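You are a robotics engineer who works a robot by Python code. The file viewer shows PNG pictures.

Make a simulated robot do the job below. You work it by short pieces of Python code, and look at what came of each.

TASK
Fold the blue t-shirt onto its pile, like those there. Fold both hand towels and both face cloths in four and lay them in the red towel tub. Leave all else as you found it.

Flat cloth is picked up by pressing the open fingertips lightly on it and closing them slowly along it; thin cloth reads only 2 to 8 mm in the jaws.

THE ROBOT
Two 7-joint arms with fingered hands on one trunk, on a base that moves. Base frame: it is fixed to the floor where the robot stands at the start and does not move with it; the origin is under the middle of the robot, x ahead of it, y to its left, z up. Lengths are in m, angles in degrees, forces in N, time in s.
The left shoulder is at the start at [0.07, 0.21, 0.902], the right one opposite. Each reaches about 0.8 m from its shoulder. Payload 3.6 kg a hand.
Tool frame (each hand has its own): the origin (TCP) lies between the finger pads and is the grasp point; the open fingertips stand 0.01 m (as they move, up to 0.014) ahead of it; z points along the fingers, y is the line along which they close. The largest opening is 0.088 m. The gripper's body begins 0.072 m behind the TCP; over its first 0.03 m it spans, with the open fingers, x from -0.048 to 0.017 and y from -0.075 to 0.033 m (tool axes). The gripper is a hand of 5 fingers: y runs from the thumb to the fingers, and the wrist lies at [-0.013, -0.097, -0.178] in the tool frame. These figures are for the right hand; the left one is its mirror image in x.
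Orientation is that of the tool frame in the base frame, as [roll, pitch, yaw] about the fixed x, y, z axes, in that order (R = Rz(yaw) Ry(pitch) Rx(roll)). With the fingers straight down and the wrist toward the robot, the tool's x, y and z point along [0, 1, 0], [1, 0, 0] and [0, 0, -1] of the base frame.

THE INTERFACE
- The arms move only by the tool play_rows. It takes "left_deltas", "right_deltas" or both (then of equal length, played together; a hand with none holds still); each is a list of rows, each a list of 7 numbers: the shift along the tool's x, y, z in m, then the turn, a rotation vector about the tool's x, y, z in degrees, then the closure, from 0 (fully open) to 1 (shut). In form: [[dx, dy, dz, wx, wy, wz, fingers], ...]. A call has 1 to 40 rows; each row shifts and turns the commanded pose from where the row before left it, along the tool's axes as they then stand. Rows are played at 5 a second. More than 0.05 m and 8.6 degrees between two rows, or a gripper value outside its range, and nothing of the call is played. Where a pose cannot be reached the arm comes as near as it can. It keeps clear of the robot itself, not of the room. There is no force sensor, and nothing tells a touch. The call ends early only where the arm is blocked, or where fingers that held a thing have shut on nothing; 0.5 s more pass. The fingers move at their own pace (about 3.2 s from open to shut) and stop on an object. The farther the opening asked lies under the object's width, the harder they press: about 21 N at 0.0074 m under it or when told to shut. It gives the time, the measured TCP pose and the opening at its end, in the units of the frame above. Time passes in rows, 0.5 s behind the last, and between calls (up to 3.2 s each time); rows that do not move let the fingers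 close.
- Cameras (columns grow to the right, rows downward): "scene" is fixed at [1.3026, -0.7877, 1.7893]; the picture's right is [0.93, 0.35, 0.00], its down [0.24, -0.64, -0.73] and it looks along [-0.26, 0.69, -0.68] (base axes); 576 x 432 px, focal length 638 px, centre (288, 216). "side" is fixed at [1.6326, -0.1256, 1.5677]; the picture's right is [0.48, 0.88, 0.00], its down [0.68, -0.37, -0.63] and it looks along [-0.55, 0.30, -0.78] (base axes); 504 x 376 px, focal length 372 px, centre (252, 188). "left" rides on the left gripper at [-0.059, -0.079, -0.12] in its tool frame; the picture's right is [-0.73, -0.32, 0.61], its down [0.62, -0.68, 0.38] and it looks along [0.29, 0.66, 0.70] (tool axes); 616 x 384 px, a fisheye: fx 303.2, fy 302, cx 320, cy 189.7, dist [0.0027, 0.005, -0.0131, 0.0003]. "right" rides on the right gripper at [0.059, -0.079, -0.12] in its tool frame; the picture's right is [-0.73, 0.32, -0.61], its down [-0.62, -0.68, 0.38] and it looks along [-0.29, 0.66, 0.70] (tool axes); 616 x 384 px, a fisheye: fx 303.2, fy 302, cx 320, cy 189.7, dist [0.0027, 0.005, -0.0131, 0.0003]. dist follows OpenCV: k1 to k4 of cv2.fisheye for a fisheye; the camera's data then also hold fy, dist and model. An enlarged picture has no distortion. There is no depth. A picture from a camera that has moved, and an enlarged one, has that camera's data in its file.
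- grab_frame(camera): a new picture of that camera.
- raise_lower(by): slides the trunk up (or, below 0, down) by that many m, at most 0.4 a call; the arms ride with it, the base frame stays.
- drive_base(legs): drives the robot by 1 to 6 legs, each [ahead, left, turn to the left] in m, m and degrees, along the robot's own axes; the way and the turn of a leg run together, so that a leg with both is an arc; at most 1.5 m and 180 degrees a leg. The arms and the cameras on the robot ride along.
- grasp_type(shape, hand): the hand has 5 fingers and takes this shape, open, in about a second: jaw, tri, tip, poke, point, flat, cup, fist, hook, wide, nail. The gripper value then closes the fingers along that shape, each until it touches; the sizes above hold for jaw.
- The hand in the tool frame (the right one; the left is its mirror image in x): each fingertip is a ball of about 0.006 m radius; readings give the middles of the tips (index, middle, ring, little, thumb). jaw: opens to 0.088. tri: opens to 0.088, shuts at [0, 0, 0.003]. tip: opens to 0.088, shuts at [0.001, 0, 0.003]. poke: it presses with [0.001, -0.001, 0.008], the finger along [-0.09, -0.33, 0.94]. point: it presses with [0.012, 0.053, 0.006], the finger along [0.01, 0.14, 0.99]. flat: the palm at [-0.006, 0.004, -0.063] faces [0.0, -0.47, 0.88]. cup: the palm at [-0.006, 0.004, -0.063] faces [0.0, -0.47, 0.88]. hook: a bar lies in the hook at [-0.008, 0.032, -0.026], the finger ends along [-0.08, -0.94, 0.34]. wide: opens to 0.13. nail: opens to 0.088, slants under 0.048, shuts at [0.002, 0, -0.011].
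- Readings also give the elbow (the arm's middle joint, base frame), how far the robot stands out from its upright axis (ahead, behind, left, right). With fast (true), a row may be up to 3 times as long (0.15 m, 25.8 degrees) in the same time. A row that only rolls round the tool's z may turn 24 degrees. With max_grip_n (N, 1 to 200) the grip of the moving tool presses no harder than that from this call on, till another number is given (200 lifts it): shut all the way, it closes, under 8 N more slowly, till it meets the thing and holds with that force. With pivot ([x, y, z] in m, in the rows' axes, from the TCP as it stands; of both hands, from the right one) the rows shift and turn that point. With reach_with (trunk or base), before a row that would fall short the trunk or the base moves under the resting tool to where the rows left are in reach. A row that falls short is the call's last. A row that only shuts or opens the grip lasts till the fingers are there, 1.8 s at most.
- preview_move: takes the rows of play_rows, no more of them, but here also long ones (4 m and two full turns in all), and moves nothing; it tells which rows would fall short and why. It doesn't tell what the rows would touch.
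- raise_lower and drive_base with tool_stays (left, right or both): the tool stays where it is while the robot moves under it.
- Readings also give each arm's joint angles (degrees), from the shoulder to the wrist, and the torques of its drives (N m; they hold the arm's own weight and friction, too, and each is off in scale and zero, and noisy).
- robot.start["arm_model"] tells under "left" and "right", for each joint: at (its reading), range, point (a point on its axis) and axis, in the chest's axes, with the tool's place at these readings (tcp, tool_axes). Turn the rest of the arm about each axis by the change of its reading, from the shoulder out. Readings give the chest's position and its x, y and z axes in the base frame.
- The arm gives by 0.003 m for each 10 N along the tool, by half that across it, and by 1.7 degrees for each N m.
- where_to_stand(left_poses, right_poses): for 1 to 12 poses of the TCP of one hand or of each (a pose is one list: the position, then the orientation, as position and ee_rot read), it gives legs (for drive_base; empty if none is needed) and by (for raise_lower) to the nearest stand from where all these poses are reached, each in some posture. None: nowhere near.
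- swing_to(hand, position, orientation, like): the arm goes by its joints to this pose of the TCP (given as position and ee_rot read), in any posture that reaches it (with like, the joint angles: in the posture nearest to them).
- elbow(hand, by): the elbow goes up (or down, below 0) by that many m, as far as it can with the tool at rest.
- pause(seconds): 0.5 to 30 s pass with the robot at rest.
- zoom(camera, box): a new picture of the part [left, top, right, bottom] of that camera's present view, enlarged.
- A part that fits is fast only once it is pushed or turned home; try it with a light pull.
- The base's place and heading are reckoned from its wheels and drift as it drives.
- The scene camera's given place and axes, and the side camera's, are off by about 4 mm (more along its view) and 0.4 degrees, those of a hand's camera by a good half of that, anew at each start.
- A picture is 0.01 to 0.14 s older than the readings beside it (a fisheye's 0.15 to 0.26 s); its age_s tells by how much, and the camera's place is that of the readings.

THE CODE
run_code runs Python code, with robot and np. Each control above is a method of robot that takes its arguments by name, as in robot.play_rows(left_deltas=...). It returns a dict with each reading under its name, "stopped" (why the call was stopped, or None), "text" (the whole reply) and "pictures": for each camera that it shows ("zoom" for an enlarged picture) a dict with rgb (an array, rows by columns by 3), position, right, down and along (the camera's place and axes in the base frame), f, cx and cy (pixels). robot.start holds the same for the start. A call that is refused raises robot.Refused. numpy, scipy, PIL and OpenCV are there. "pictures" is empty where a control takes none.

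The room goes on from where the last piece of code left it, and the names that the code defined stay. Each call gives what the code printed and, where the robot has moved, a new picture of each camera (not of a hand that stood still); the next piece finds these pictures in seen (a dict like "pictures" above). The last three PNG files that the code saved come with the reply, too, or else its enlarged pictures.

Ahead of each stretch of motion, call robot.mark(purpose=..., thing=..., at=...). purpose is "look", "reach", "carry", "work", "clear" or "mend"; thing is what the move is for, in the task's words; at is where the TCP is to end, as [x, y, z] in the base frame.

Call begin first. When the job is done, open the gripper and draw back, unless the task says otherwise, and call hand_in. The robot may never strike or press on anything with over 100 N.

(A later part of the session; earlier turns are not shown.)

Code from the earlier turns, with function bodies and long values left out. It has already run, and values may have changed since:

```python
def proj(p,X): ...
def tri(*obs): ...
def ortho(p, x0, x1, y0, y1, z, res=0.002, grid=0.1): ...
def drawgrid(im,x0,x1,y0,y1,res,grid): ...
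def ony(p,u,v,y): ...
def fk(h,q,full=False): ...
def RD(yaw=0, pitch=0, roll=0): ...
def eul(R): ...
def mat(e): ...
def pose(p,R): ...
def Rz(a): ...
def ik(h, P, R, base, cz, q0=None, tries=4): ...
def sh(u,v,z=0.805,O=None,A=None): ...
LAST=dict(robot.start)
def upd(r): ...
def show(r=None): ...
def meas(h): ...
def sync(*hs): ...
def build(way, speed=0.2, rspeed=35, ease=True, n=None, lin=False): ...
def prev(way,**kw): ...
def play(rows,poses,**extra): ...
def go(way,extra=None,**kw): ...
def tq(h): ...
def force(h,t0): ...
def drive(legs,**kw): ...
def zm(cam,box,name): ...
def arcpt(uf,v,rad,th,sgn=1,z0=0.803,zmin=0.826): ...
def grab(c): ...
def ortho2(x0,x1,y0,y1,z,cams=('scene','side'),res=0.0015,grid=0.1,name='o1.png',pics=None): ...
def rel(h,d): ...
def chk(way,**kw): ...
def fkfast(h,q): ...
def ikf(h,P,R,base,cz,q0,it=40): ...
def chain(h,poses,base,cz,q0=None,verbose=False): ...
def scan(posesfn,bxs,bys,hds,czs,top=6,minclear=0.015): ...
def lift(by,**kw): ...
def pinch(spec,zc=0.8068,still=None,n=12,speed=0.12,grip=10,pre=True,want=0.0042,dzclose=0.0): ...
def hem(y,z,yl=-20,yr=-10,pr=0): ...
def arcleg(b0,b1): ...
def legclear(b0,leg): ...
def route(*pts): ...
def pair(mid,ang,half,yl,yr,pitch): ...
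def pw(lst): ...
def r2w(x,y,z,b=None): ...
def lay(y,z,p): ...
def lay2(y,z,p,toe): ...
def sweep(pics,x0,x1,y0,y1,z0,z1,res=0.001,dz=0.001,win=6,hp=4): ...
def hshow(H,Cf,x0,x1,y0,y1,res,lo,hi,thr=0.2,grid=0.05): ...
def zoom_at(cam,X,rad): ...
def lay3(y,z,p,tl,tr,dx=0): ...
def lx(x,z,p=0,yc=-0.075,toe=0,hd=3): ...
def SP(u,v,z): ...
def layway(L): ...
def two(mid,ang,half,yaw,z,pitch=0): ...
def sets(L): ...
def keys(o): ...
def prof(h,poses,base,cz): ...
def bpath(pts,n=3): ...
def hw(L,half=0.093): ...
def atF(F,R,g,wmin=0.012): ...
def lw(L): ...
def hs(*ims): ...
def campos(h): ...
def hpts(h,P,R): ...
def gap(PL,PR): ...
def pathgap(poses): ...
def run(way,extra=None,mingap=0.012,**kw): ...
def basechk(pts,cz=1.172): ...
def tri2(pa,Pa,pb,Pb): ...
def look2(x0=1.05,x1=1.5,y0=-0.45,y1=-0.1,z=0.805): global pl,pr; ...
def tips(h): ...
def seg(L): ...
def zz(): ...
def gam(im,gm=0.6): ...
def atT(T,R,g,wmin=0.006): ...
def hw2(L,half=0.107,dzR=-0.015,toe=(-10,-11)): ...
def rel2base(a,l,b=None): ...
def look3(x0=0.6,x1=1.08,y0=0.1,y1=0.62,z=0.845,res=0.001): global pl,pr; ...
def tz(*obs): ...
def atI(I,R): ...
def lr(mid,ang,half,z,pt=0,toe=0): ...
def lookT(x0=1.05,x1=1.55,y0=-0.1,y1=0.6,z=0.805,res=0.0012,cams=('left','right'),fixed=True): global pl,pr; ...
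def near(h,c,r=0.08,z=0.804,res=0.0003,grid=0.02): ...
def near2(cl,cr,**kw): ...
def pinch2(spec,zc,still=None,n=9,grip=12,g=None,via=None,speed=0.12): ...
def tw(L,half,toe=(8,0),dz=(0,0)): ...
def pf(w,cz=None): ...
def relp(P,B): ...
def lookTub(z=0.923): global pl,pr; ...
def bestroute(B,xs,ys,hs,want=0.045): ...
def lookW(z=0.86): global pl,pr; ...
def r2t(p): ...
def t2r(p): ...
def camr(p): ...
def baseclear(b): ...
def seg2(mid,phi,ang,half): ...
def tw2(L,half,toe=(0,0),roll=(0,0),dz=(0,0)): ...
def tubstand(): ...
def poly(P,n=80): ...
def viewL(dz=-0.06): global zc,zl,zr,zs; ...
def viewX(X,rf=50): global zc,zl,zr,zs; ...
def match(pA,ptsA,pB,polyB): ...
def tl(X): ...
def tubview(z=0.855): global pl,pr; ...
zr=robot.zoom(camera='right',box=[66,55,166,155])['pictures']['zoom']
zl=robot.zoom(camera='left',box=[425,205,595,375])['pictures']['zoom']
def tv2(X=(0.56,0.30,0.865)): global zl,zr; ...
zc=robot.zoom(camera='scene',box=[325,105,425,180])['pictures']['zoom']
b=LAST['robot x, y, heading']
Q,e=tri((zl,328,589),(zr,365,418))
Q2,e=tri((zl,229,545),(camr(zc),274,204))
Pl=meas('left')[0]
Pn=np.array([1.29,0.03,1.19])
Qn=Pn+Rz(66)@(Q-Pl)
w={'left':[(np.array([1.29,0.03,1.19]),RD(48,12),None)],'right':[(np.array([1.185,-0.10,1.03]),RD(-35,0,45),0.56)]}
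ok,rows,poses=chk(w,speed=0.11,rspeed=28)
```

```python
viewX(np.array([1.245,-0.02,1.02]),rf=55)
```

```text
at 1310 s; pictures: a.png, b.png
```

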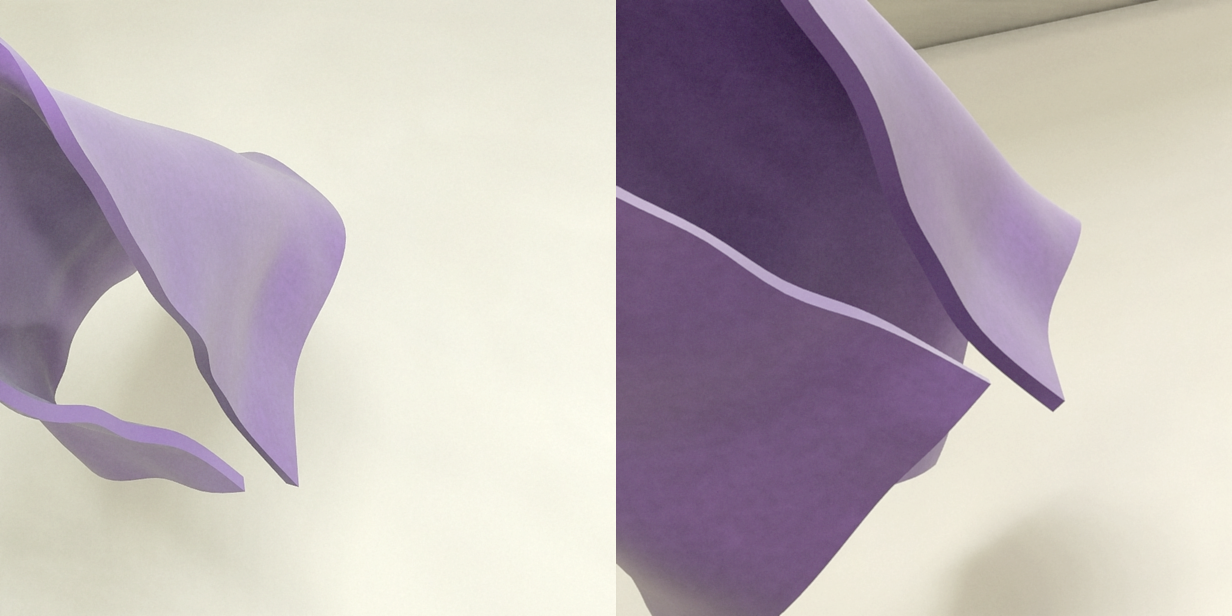

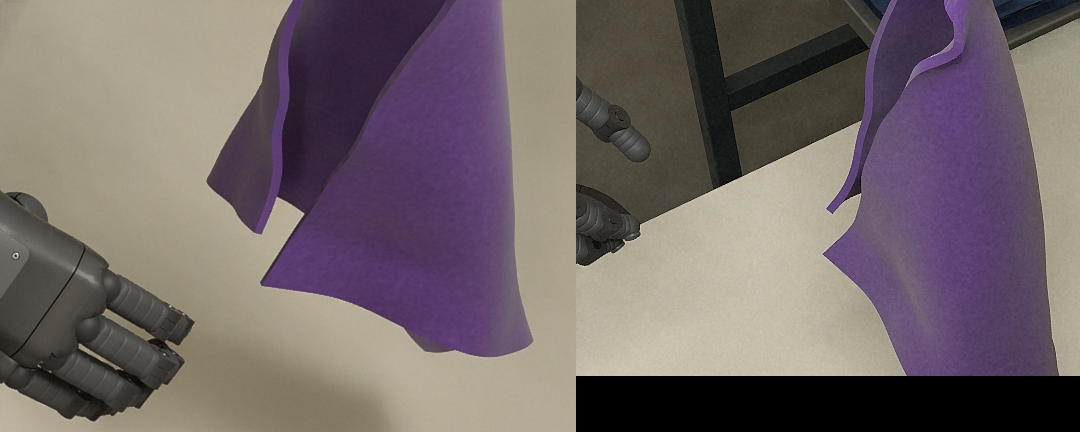

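```python
Q,e=tri((zl,294,485),(zr,443,406)); print('Q',Q,e)
Q2,e=tri((zl,244,484),(zr,374,384)); print('Q2',Q2,e)
print('edge'); match(zl,[(265,455),(232,415),(205,360),(175,315),(140,265)],zr,[(443,406),(400,372),(355,335),(320,280),(280,200),(250,115),(215,50),(175,0)])
print('bottom'); match(zl,[(296,440),(296,390),(308,340),(335,280)],zr,[(448,402),(438,365),(433,330),(445,280),(464,230)])
print('edge2'); match(zl,[(215,462),(180,440),(130,428),(80,410)],zr,[(374,384),(320,350),(260,320),(180,290),(90,235),(0,188)])
print('bottom2'); match(zl,[(205,490),(160,479),(110,479)],zr,[(374,384),(330,430),(280,485),(220,555),(165,615)])
print(meas('left')[0])
```

```text
Q [ 1.24   -0.0216  0.9776] [0.0006, 0.0006]
Q2 [ 1.2341 -0.0133  1.0002] [0.0004, 0.0004]
edge
(265, 455) [ 1.245 -0.015  0.987] [0.0, 0.0] [407. 378.]
(232, 415) [ 1.252 -0.007  1.   ] [0.0, 0.0] [355. 335.]
(205, 360) [ 1.265 -0.004  1.028] [0.0, 0.0] [295. 231.]
(175, 315) [ 1.273 -0.008  1.075] [0.0, 0.0] [211.  46.]
(140, 265) [ 1.282 -0.001  1.083] [0.0022, 0.0022] [175.   0.]
bottom
(296, 440) [ 1.254 -0.024  0.993] [0.0, 0.0] [433. 329.]
(296, 390) [ 1.269 -0.019  0.98 ] [0.0, 0.0] [435. 323.]
(308, 340) [ 1.288 -0.019  0.974] [0.0, 0.0] [443. 289.]
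(335, 280) [ 1.313 -0.024  0.971] [0.0, 0.0] [461. 238.]
edge2
(215, 462) [ 1.237 -0.007  1.011] [0.0, 0.0] [332. 357.]
(180, 440) [ 1.238 -0.     1.024] [0.0, 0.0] [272. 326.]
(130, 428) [1.235 0.008 1.043] [0.0, 0.0] [176. 288.]
(80, 410) [1.235 0.015 1.066] [0.0001, 0.0001] [ 60. 219.]
bottom2
(205, 490) [ 1.226 -0.003  0.998] [0.0001, 0.0001] [331. 429.]
(160, 479) [1.219 0.015 0.989] [0.0001, 0.0001] [271. 496.]
(110, 479) [1.207 0.034 0.98 ] [0.0, 0.0] [193. 584.]
[1.2894 0.0307 1.1886]
at 1310 s; pictures: none, as the robot has not moved
```

```python
R=RD(-52,0,45); g_=0.56; off=R[:,1]*0.0255
Tp=[(1.232,-0.045,1.06),(1.251,-0.001,1.04),(1.259,0.010,1.003)]
w={'right':[(np.array(t)+off,R,g_) for t in Tp]}
pf(w); ok,rows,poses=chk(w,speed=0.08); print(pathgap(poses)); print(w['right'][-1][0])
robot.mark(purpose='reach',thing='purple face cloth, second corner',at=w['right'][-1][0].tolist())
run(w,speed=0.08); viewX(np.array([1.26,-0.01,1.01]),rf=55)
```

```text
{'right': [12, 11, 10]}
[0.127, 0.114, 0.1, 0.083, 0.068, 0.058, 0.053, 0.053, 0.051, 0.053, 0.059, 0.067, 0.072]
[ 1.2747 -0.0101  1.003 ]
t 1313.5 err mm {'right': [0.6, 0.2, -0.1]} w 0.0043 0.0382
at 1314 s; pictures: scene, right, side, a.png, b.png
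```

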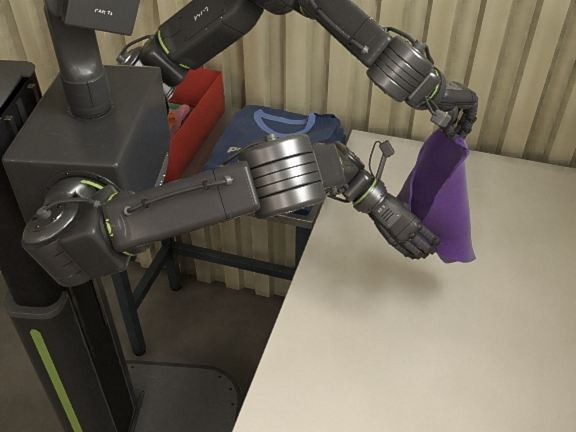

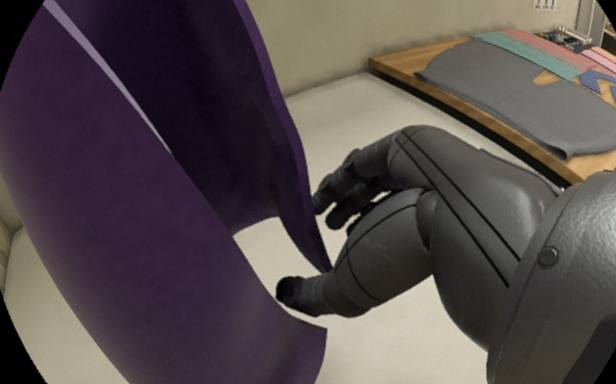

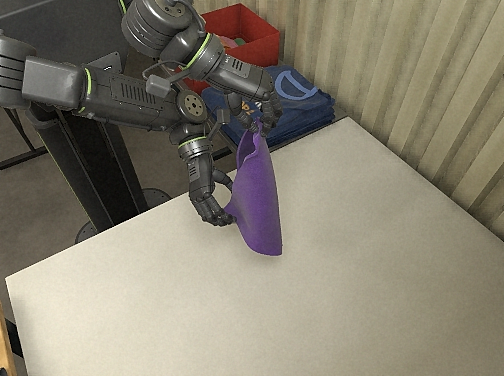

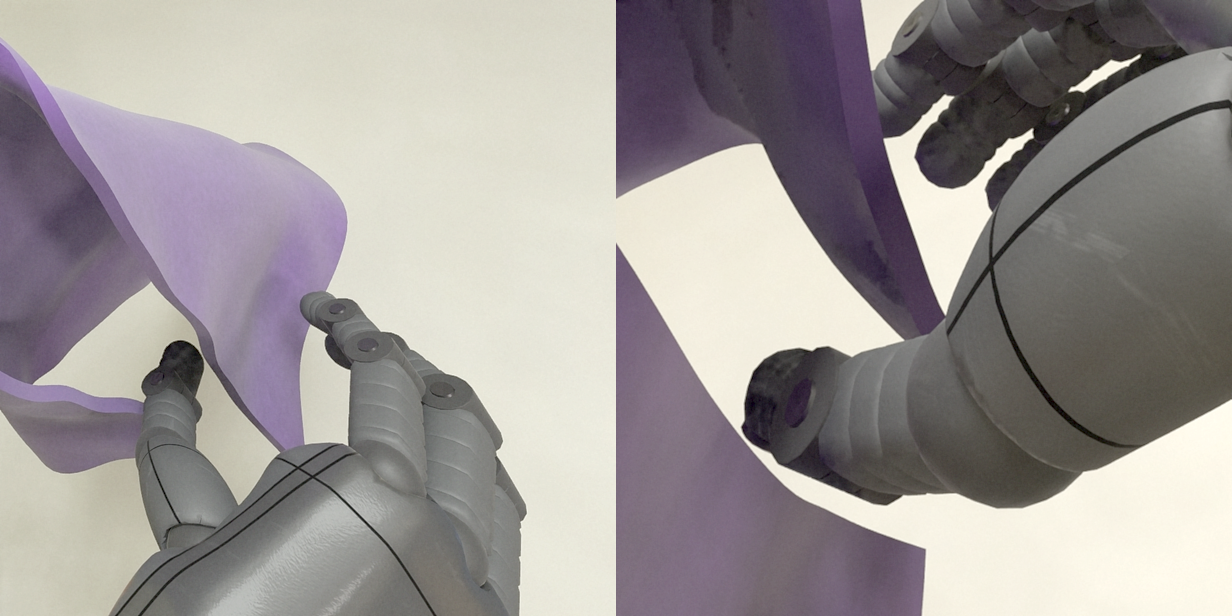

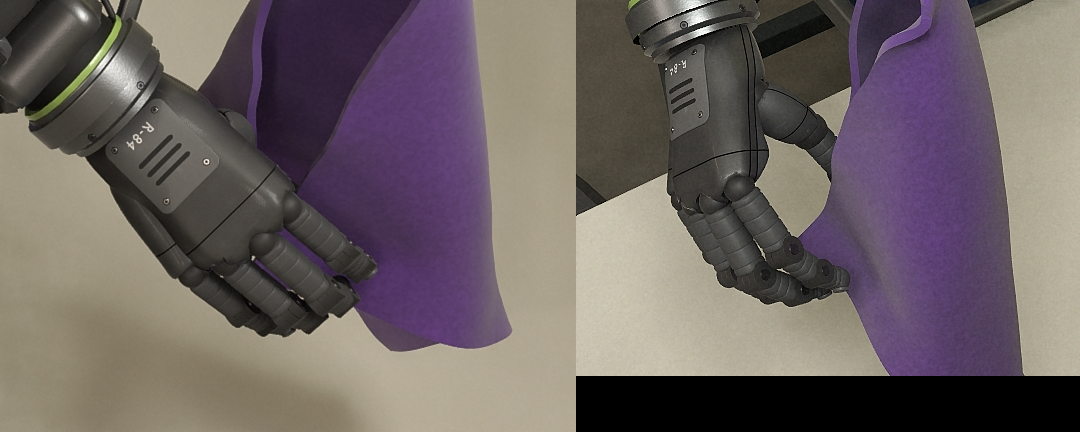

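```python
c2=np.array([1.274,-0.010,1.006])
robot.mark(purpose='reach',thing='purple face cloth, second corner',at=c2.tolist())
go({'right':[(c2,None,1.0)]},n=7,ease=False,extra={'max_grip_n':12})
viewX(np.array([1.26,-0.01,1.01]),rf=55); print(np.linalg.norm(meas('left')[0]-meas('right')[0]))
```

```text
t 1316.9 err mm {'right': [1.1, 0.0, -0.3]} w 0.0043 0.0082
0.18832530366363417
at 1318 s; pictures: scene, right, side, a.png, b.png
```

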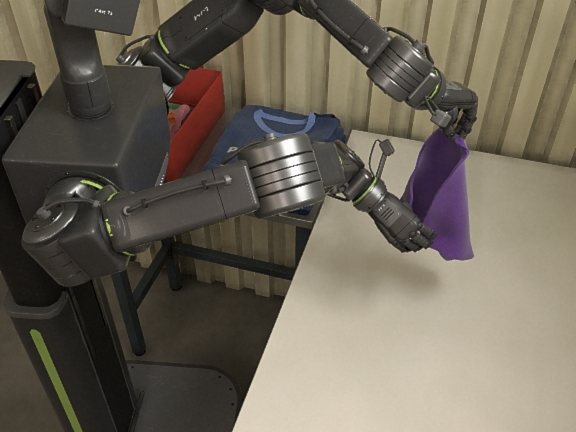

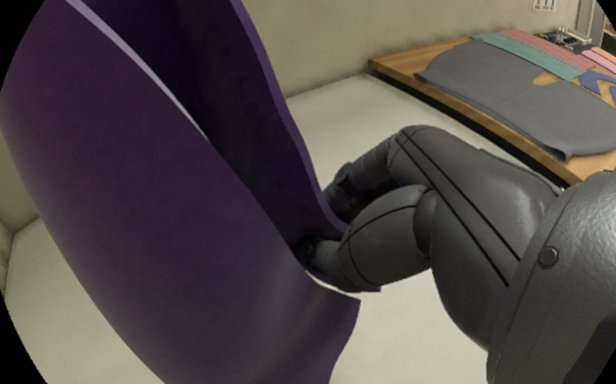

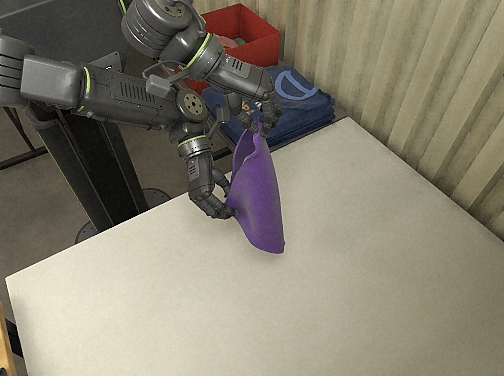

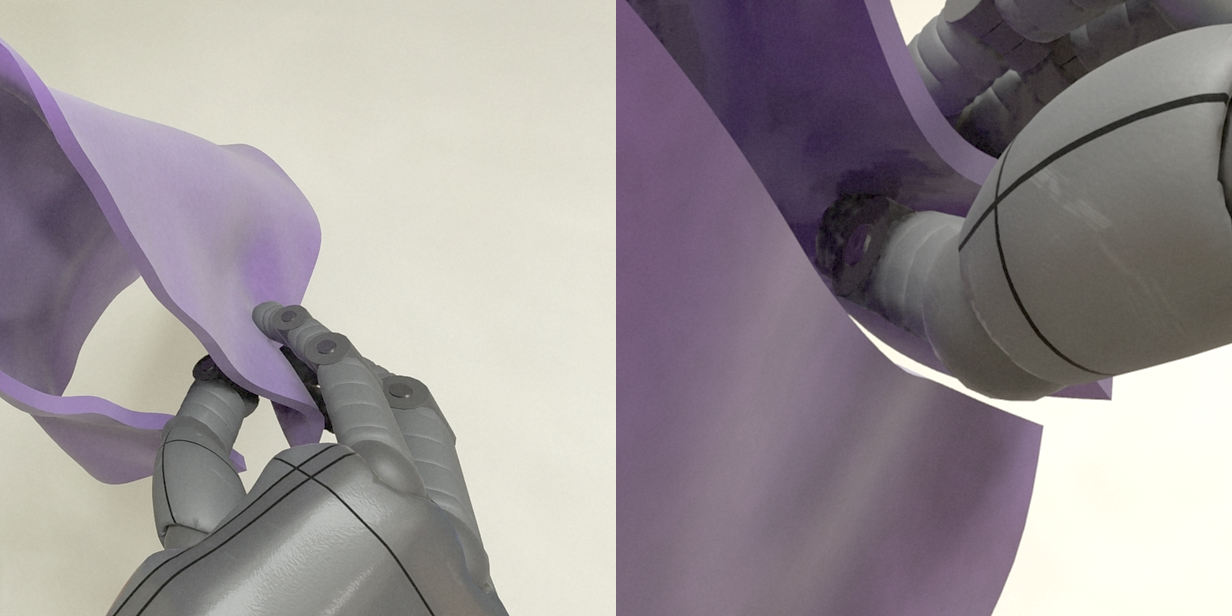

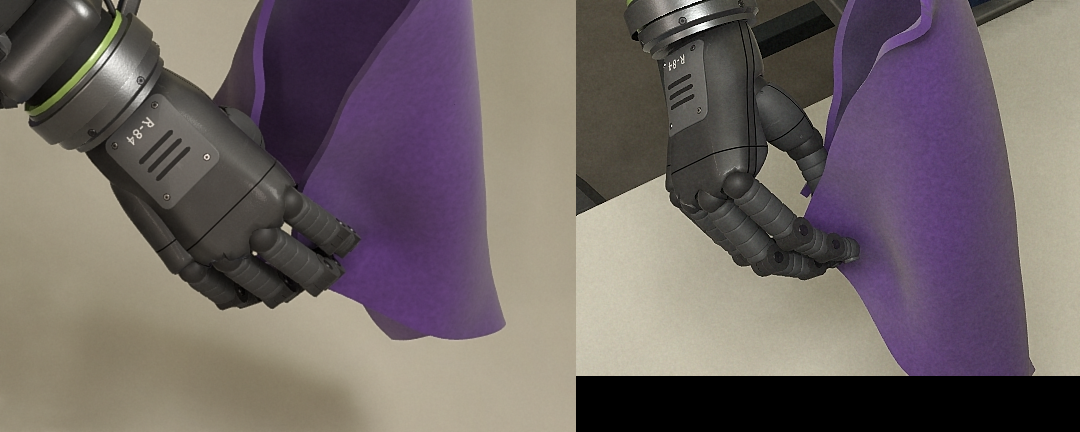

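```python
ang=13; U=Rz(ang)[:2,0]; m=rel2base(0.45,0.04); print(m)
w={'left':[],'right':[]}
for mid,phi,a,hf,RL,RR in [((1.295,0.01,1.10),-54,-6,0.093,RD(34,12,-4),RD(-28,2,34)),((1.318,0.018,1.095),-26,6,0.094,RD(22,12,-9),RD(-4,7,20)),((*(m+0.225*U),1.08),0,ang,0.096,RD(ang,12,-14),RD(ang,12,6))]:
    pL,pR=seg2(mid,phi,a,hf); w['left'].append((pL,RL,None)); w['right'].append((pR,RR,None))
pf(w); ok,rows,poses=chk(w,speed=0.12,rspeed=30); print(pathgap(poses))
robot.mark(purpose='work',thing='purple face cloth: spread between the hands',at=w['left'][-1][0].tolist())
run(w,speed=0.12,rspeed=30); zz()
```

```text
[ 1.1266 -0.0287]
{'left': [15, 25, 36], 'right': [19, 28, 31]}
[0.069, 0.068, 0.068, 0.07, 0.07, 0.071, 0.069, 0.06, 0.054, 0.052, 0.052, 0.055, 0.06, 0.066, 0.07]
t 1321.9 err mm {'left': [-0.7, 1.2, -1.5], 'right': [1.0, -0.2, 0.2]} w 0.0047 0.0047
at 1323 s; pictures: scene, right, left, side, z2.png
```

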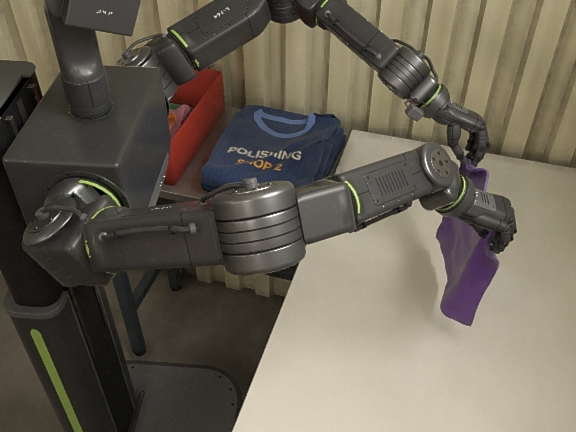

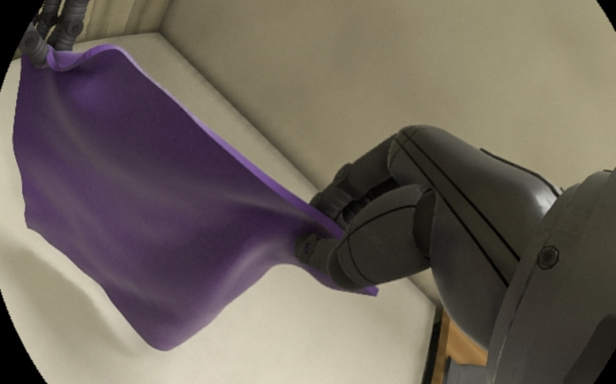

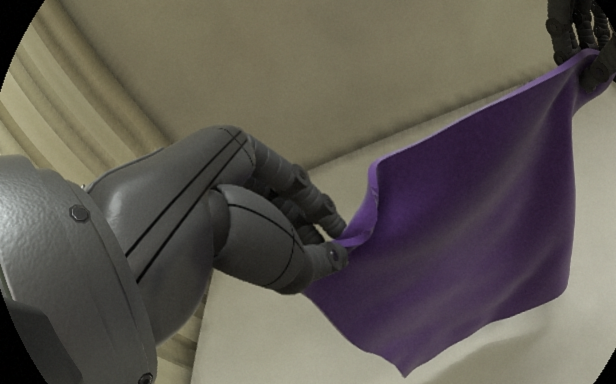

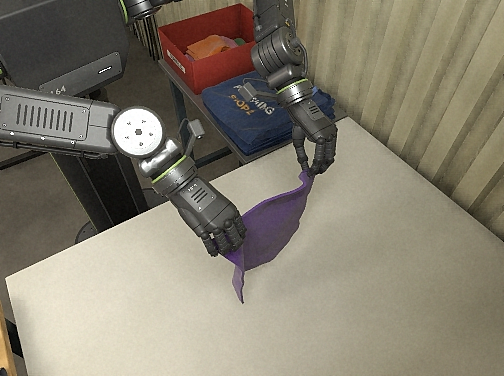

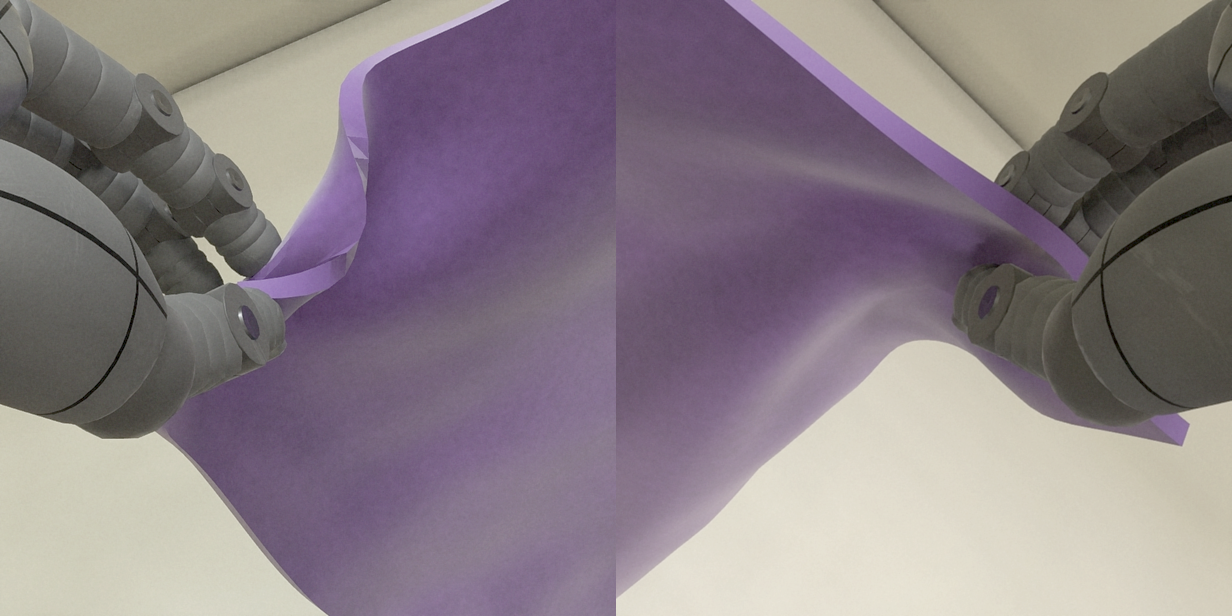

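```python
half=0.097
w=tw2([(m+0.215*U,ang,1.04,10),(m+0.12*U,ang,0.99,2),(m+0.015*U,ang,0.915,-8),(m-0.06*U,ang,0.865,-14)],half,roll=(-14,6))
pf(w)
robot.mark(purpose='work',thing='purple face cloth: lay it flat',at=w['left'][-1][0].tolist())
run(w,speed=0.13)
lookT(1.0,1.4,-0.24,0.2,z=0.803,res=0.0008,fixed=False); zz()
```

```text
{'left': [35, 29, 19, 11], 'right': [30, 26, 22, 17]}
t 1326.9 err mm {'left': [-0.8, 0.1, -1.2], 'right': [1.0, -0.2, 0.3]} w 0.0047 0.0047
at 1327 s; pictures: scene, right, left, side, o2.png, z2.png
```

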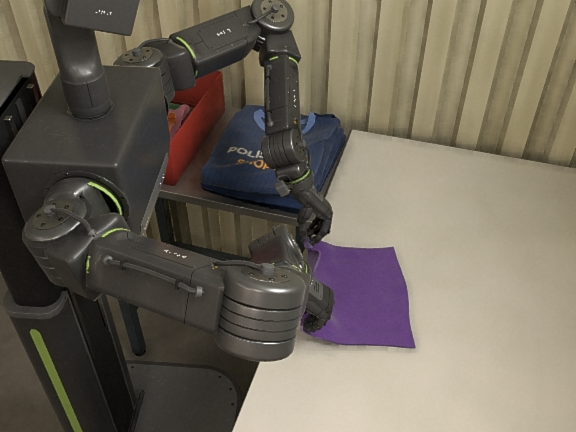

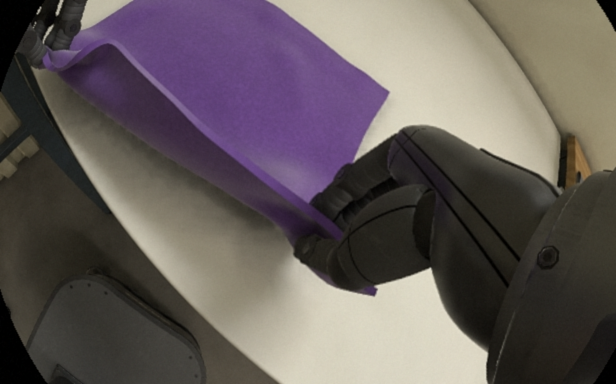

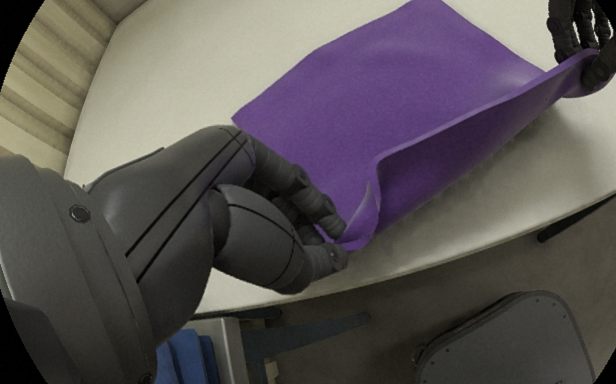

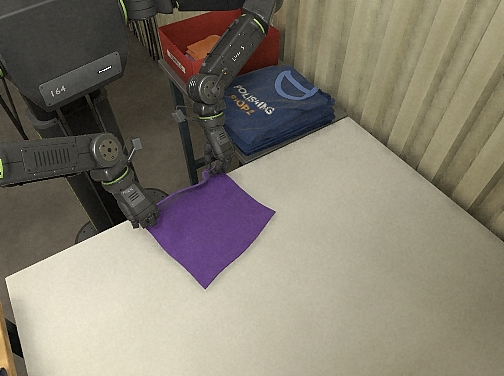

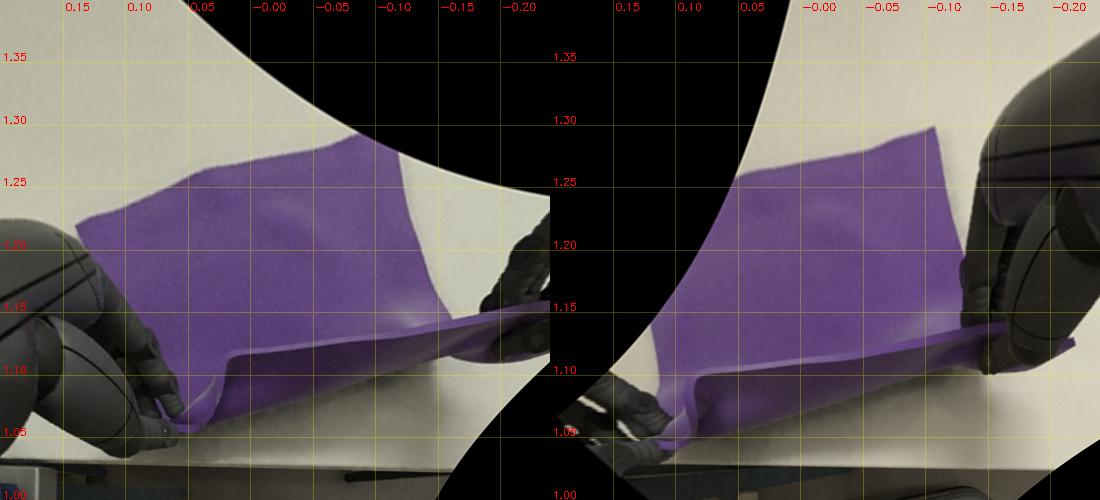

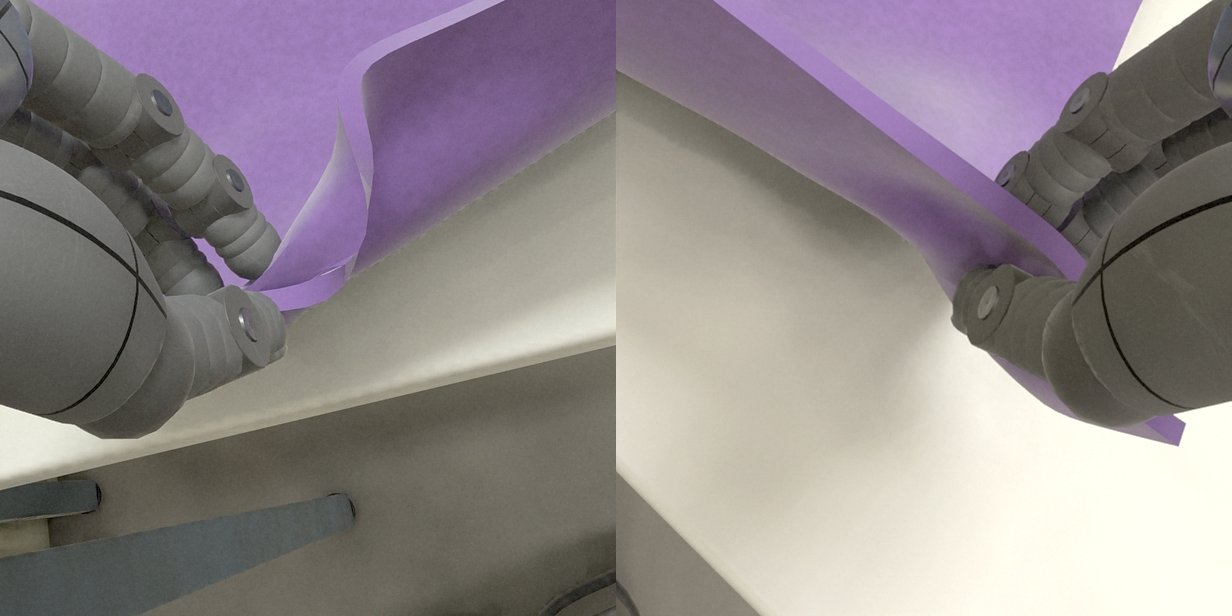

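```python
FL=np.array([1.218,0.14]); FR=np.array([1.298,-0.107]); a2=18; U2=Rz(a2)[:2,0]; N2=Rz(a2)[:2,1]; E=(FL+FR)/2-0.026*U2+0.003*N2
w=tw2([(E-0.135*U2-0.004*N2,15,0.885,-16),(E-0.085*U2,17,0.89,-18),(E-0.035*U2,a2,0.868,-21),(E,a2,0.828,-23)],0.099,roll=(-12,6))
pf(w)
robot.mark(purpose='work',thing='purple face cloth: fold in half',at=w['left'][-1][0].tolist())
run(w,speed=0.11)
lookT(1.05,1.37,-0.19,0.19,z=0.808,res=0.0007,fixed=False); zz()
```

```text
{'left': [17, 25, 28, 31], 'right': [23, 26, 27, 28]}
t 1329.9 err mm {'left': [-0.7, 0.8, -0.9], 'right': [1.4, -0.6, -0.1]} w 0.0047 0.0047
at 1330 s; pictures: scene, right, left, side, o2.png, z2.png
```

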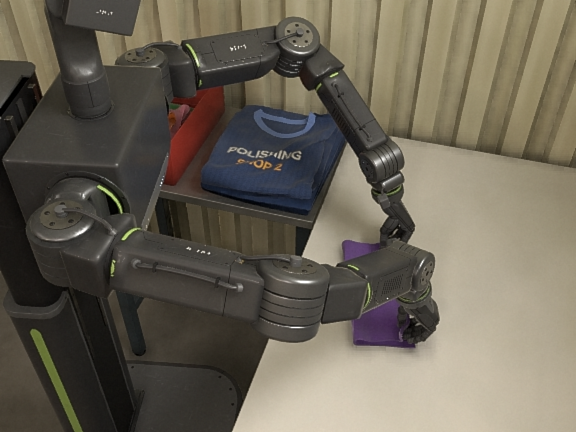

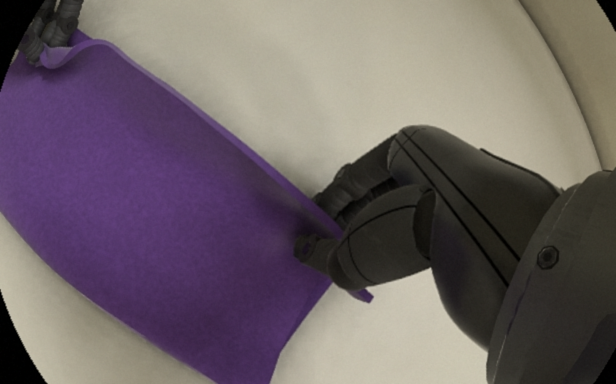

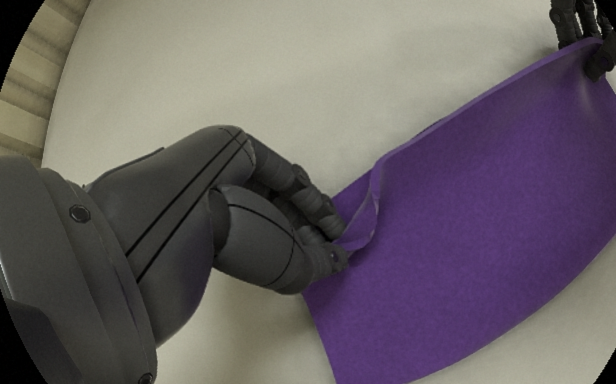

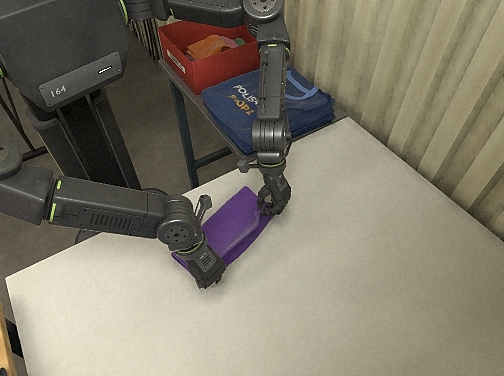

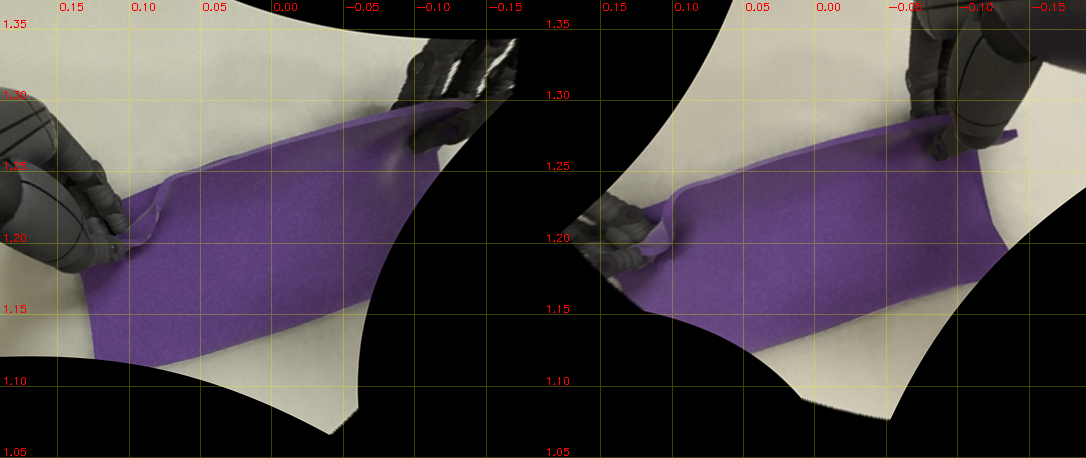

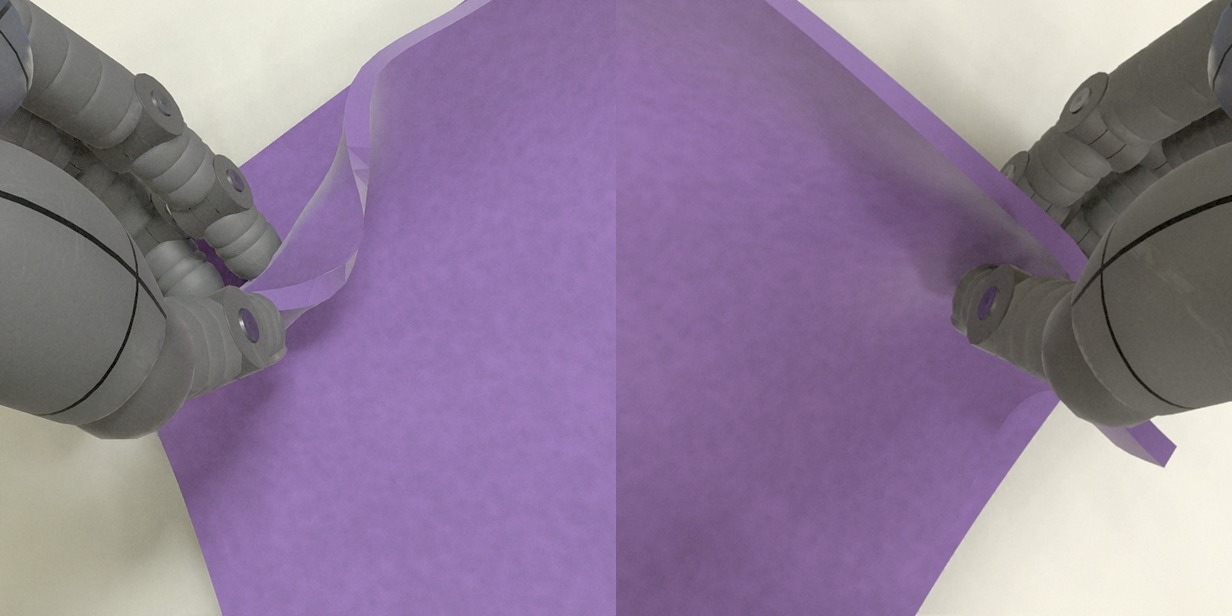

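```python
U3=np.r_[U2,0]; N3=np.r_[N2,0]; w={}
for h,rl,d in (('left',-12,0.02*U3+0.012*N3),('right',6,0.014*U3)):
    T=tips(h)[4]; T[2]=0.823
    Ra=RD(a2,-10,rl*0.6); Rb=RD(a2,3,rl*0.3)
    w[h]=[(atT(T,Ra,0.72),Ra,0.72),(atT(T+d+[0,0,-0.003],Rb,0.58),Rb,0.58),(atT(T+1.7*d+[0,0,0.05],Rb,0.55),Rb,0.55)]
w['left'].append((np.array([1.20,0.06,0.93]),RD(-35,0),0.38))
w['right'].append((np.r_[rel2base(0.49,-0.2),0.96],RD(a2+8,8),0.45))
pf(w)
robot.mark(purpose='clear',thing='purple face cloth',at=w['left'][-1][0].tolist())
run(w,speed=0.15)
lookT(1.05,1.37,-0.19,0.19,z=0.808,res=0.0007,fixed=False); viewX(np.array([1.2,0.08,0.81]),rf=50)
```

```text
{'left': [31, 28, 27, 40], 'right': [32, 26, 31, 15]}
t 1334.3 err mm {'left': [-0.2, -0.2, -0.6], 'right': [1.1, -0.2, 0.3]} w 0.0546 0.048
at 1334 s; pictures: scene, right, left, side, o2.png, a.png, b.png
```

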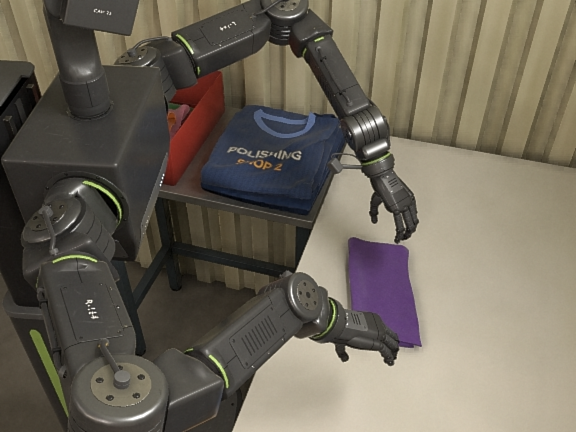

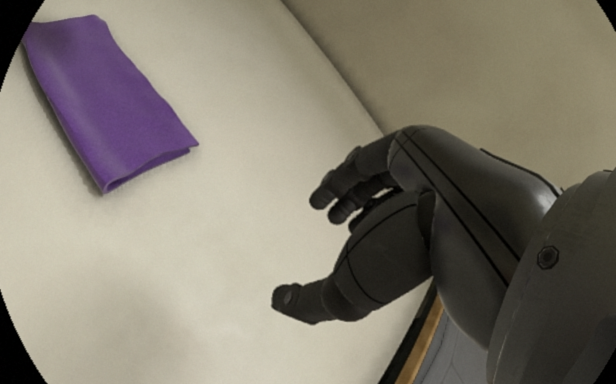

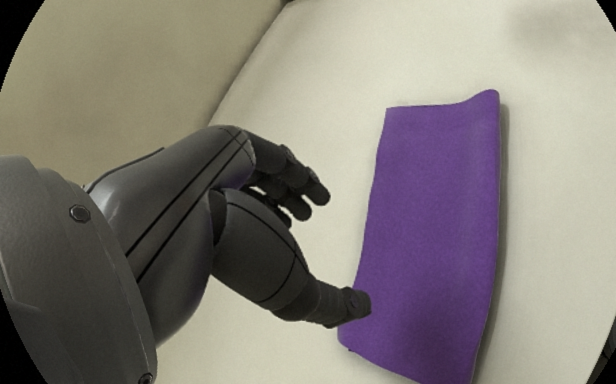

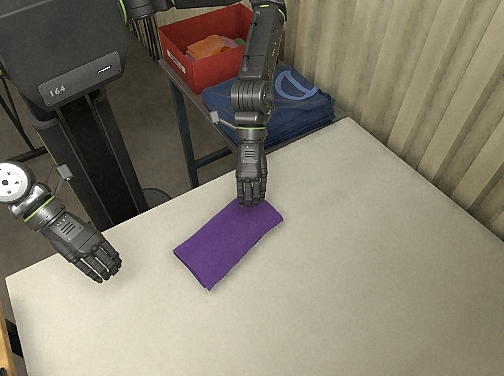

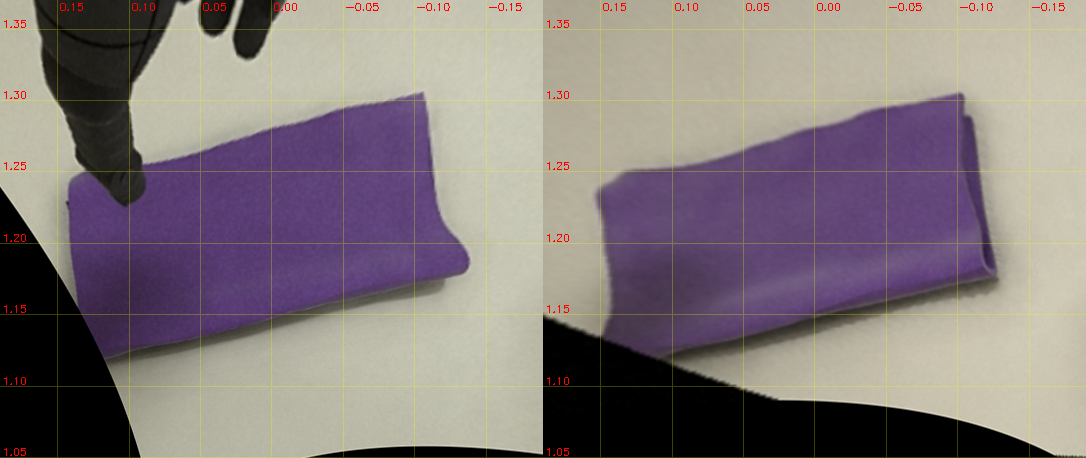

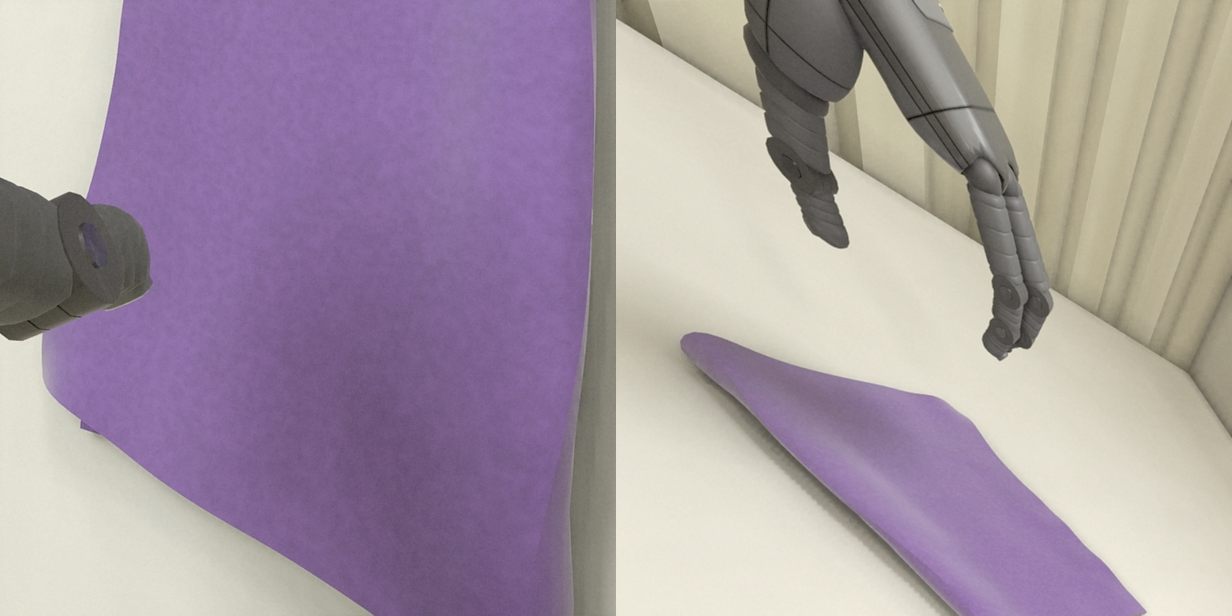

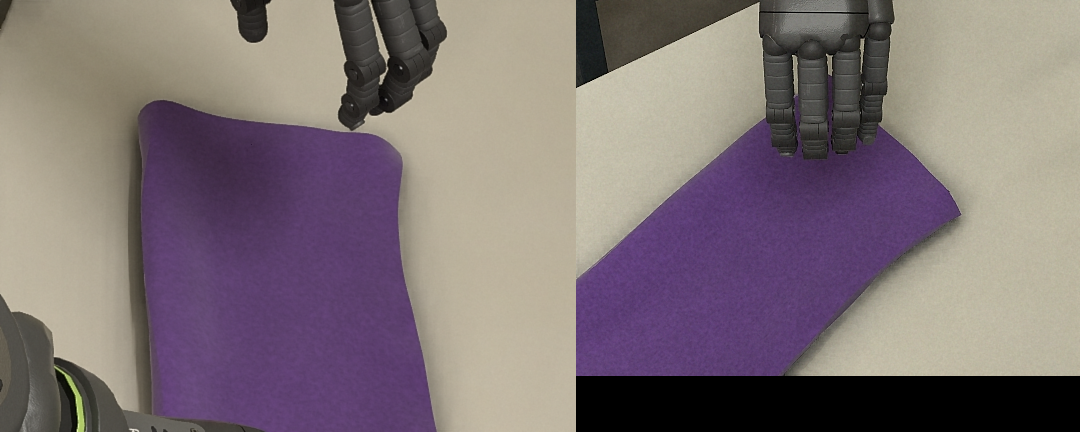

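```python
R=RD(-77,0); U2=Rz(13)[:2,0]; xy=np.array([1.205,0.0105])-0.005*U2+0.005*R[:2,1]
robot.mark(purpose='reach',thing='purple face cloth: middle of the strip',at=[*xy,0.809])
pinch2({'left':(xy,R)},0.8088,n=15,grip=10,g=0.10)
lookT(1.05,1.37,-0.19,0.19,z=0.808,res=0.0007,fixed=False); viewX(np.r_[xy,0.82],rf=60)
```

```text
t 1337.1 err mm {'left': [0.2, 0.8, -0.7]} w 0.0796 0.048
t 1338.0 err mm {'left': [0.1, 0.7, 4.8]} w 0.0792 0.048
press {'left': array([ 0. ,  1.1, 11.8])}
t 1341.8 err mm {'left': [0.3, -0.2, 5.0]} w 0.0199 0.048
closed {'left': array([ 0.1, -1.1, 11.8])}
left [1.2016, 0.0043, 0.8138] [[-0.0051, 0.0142, 0.0026], [0.0089, 0.0148, 0.0038], [0.0234, 0.0132, 0.0009], [0.0361, 0.0131, -0.0092], [-0.0007, -0.0113, 0.0014]]
at 1342 s; pictures: scene, left, side, o2.png, a.png, b.png
```

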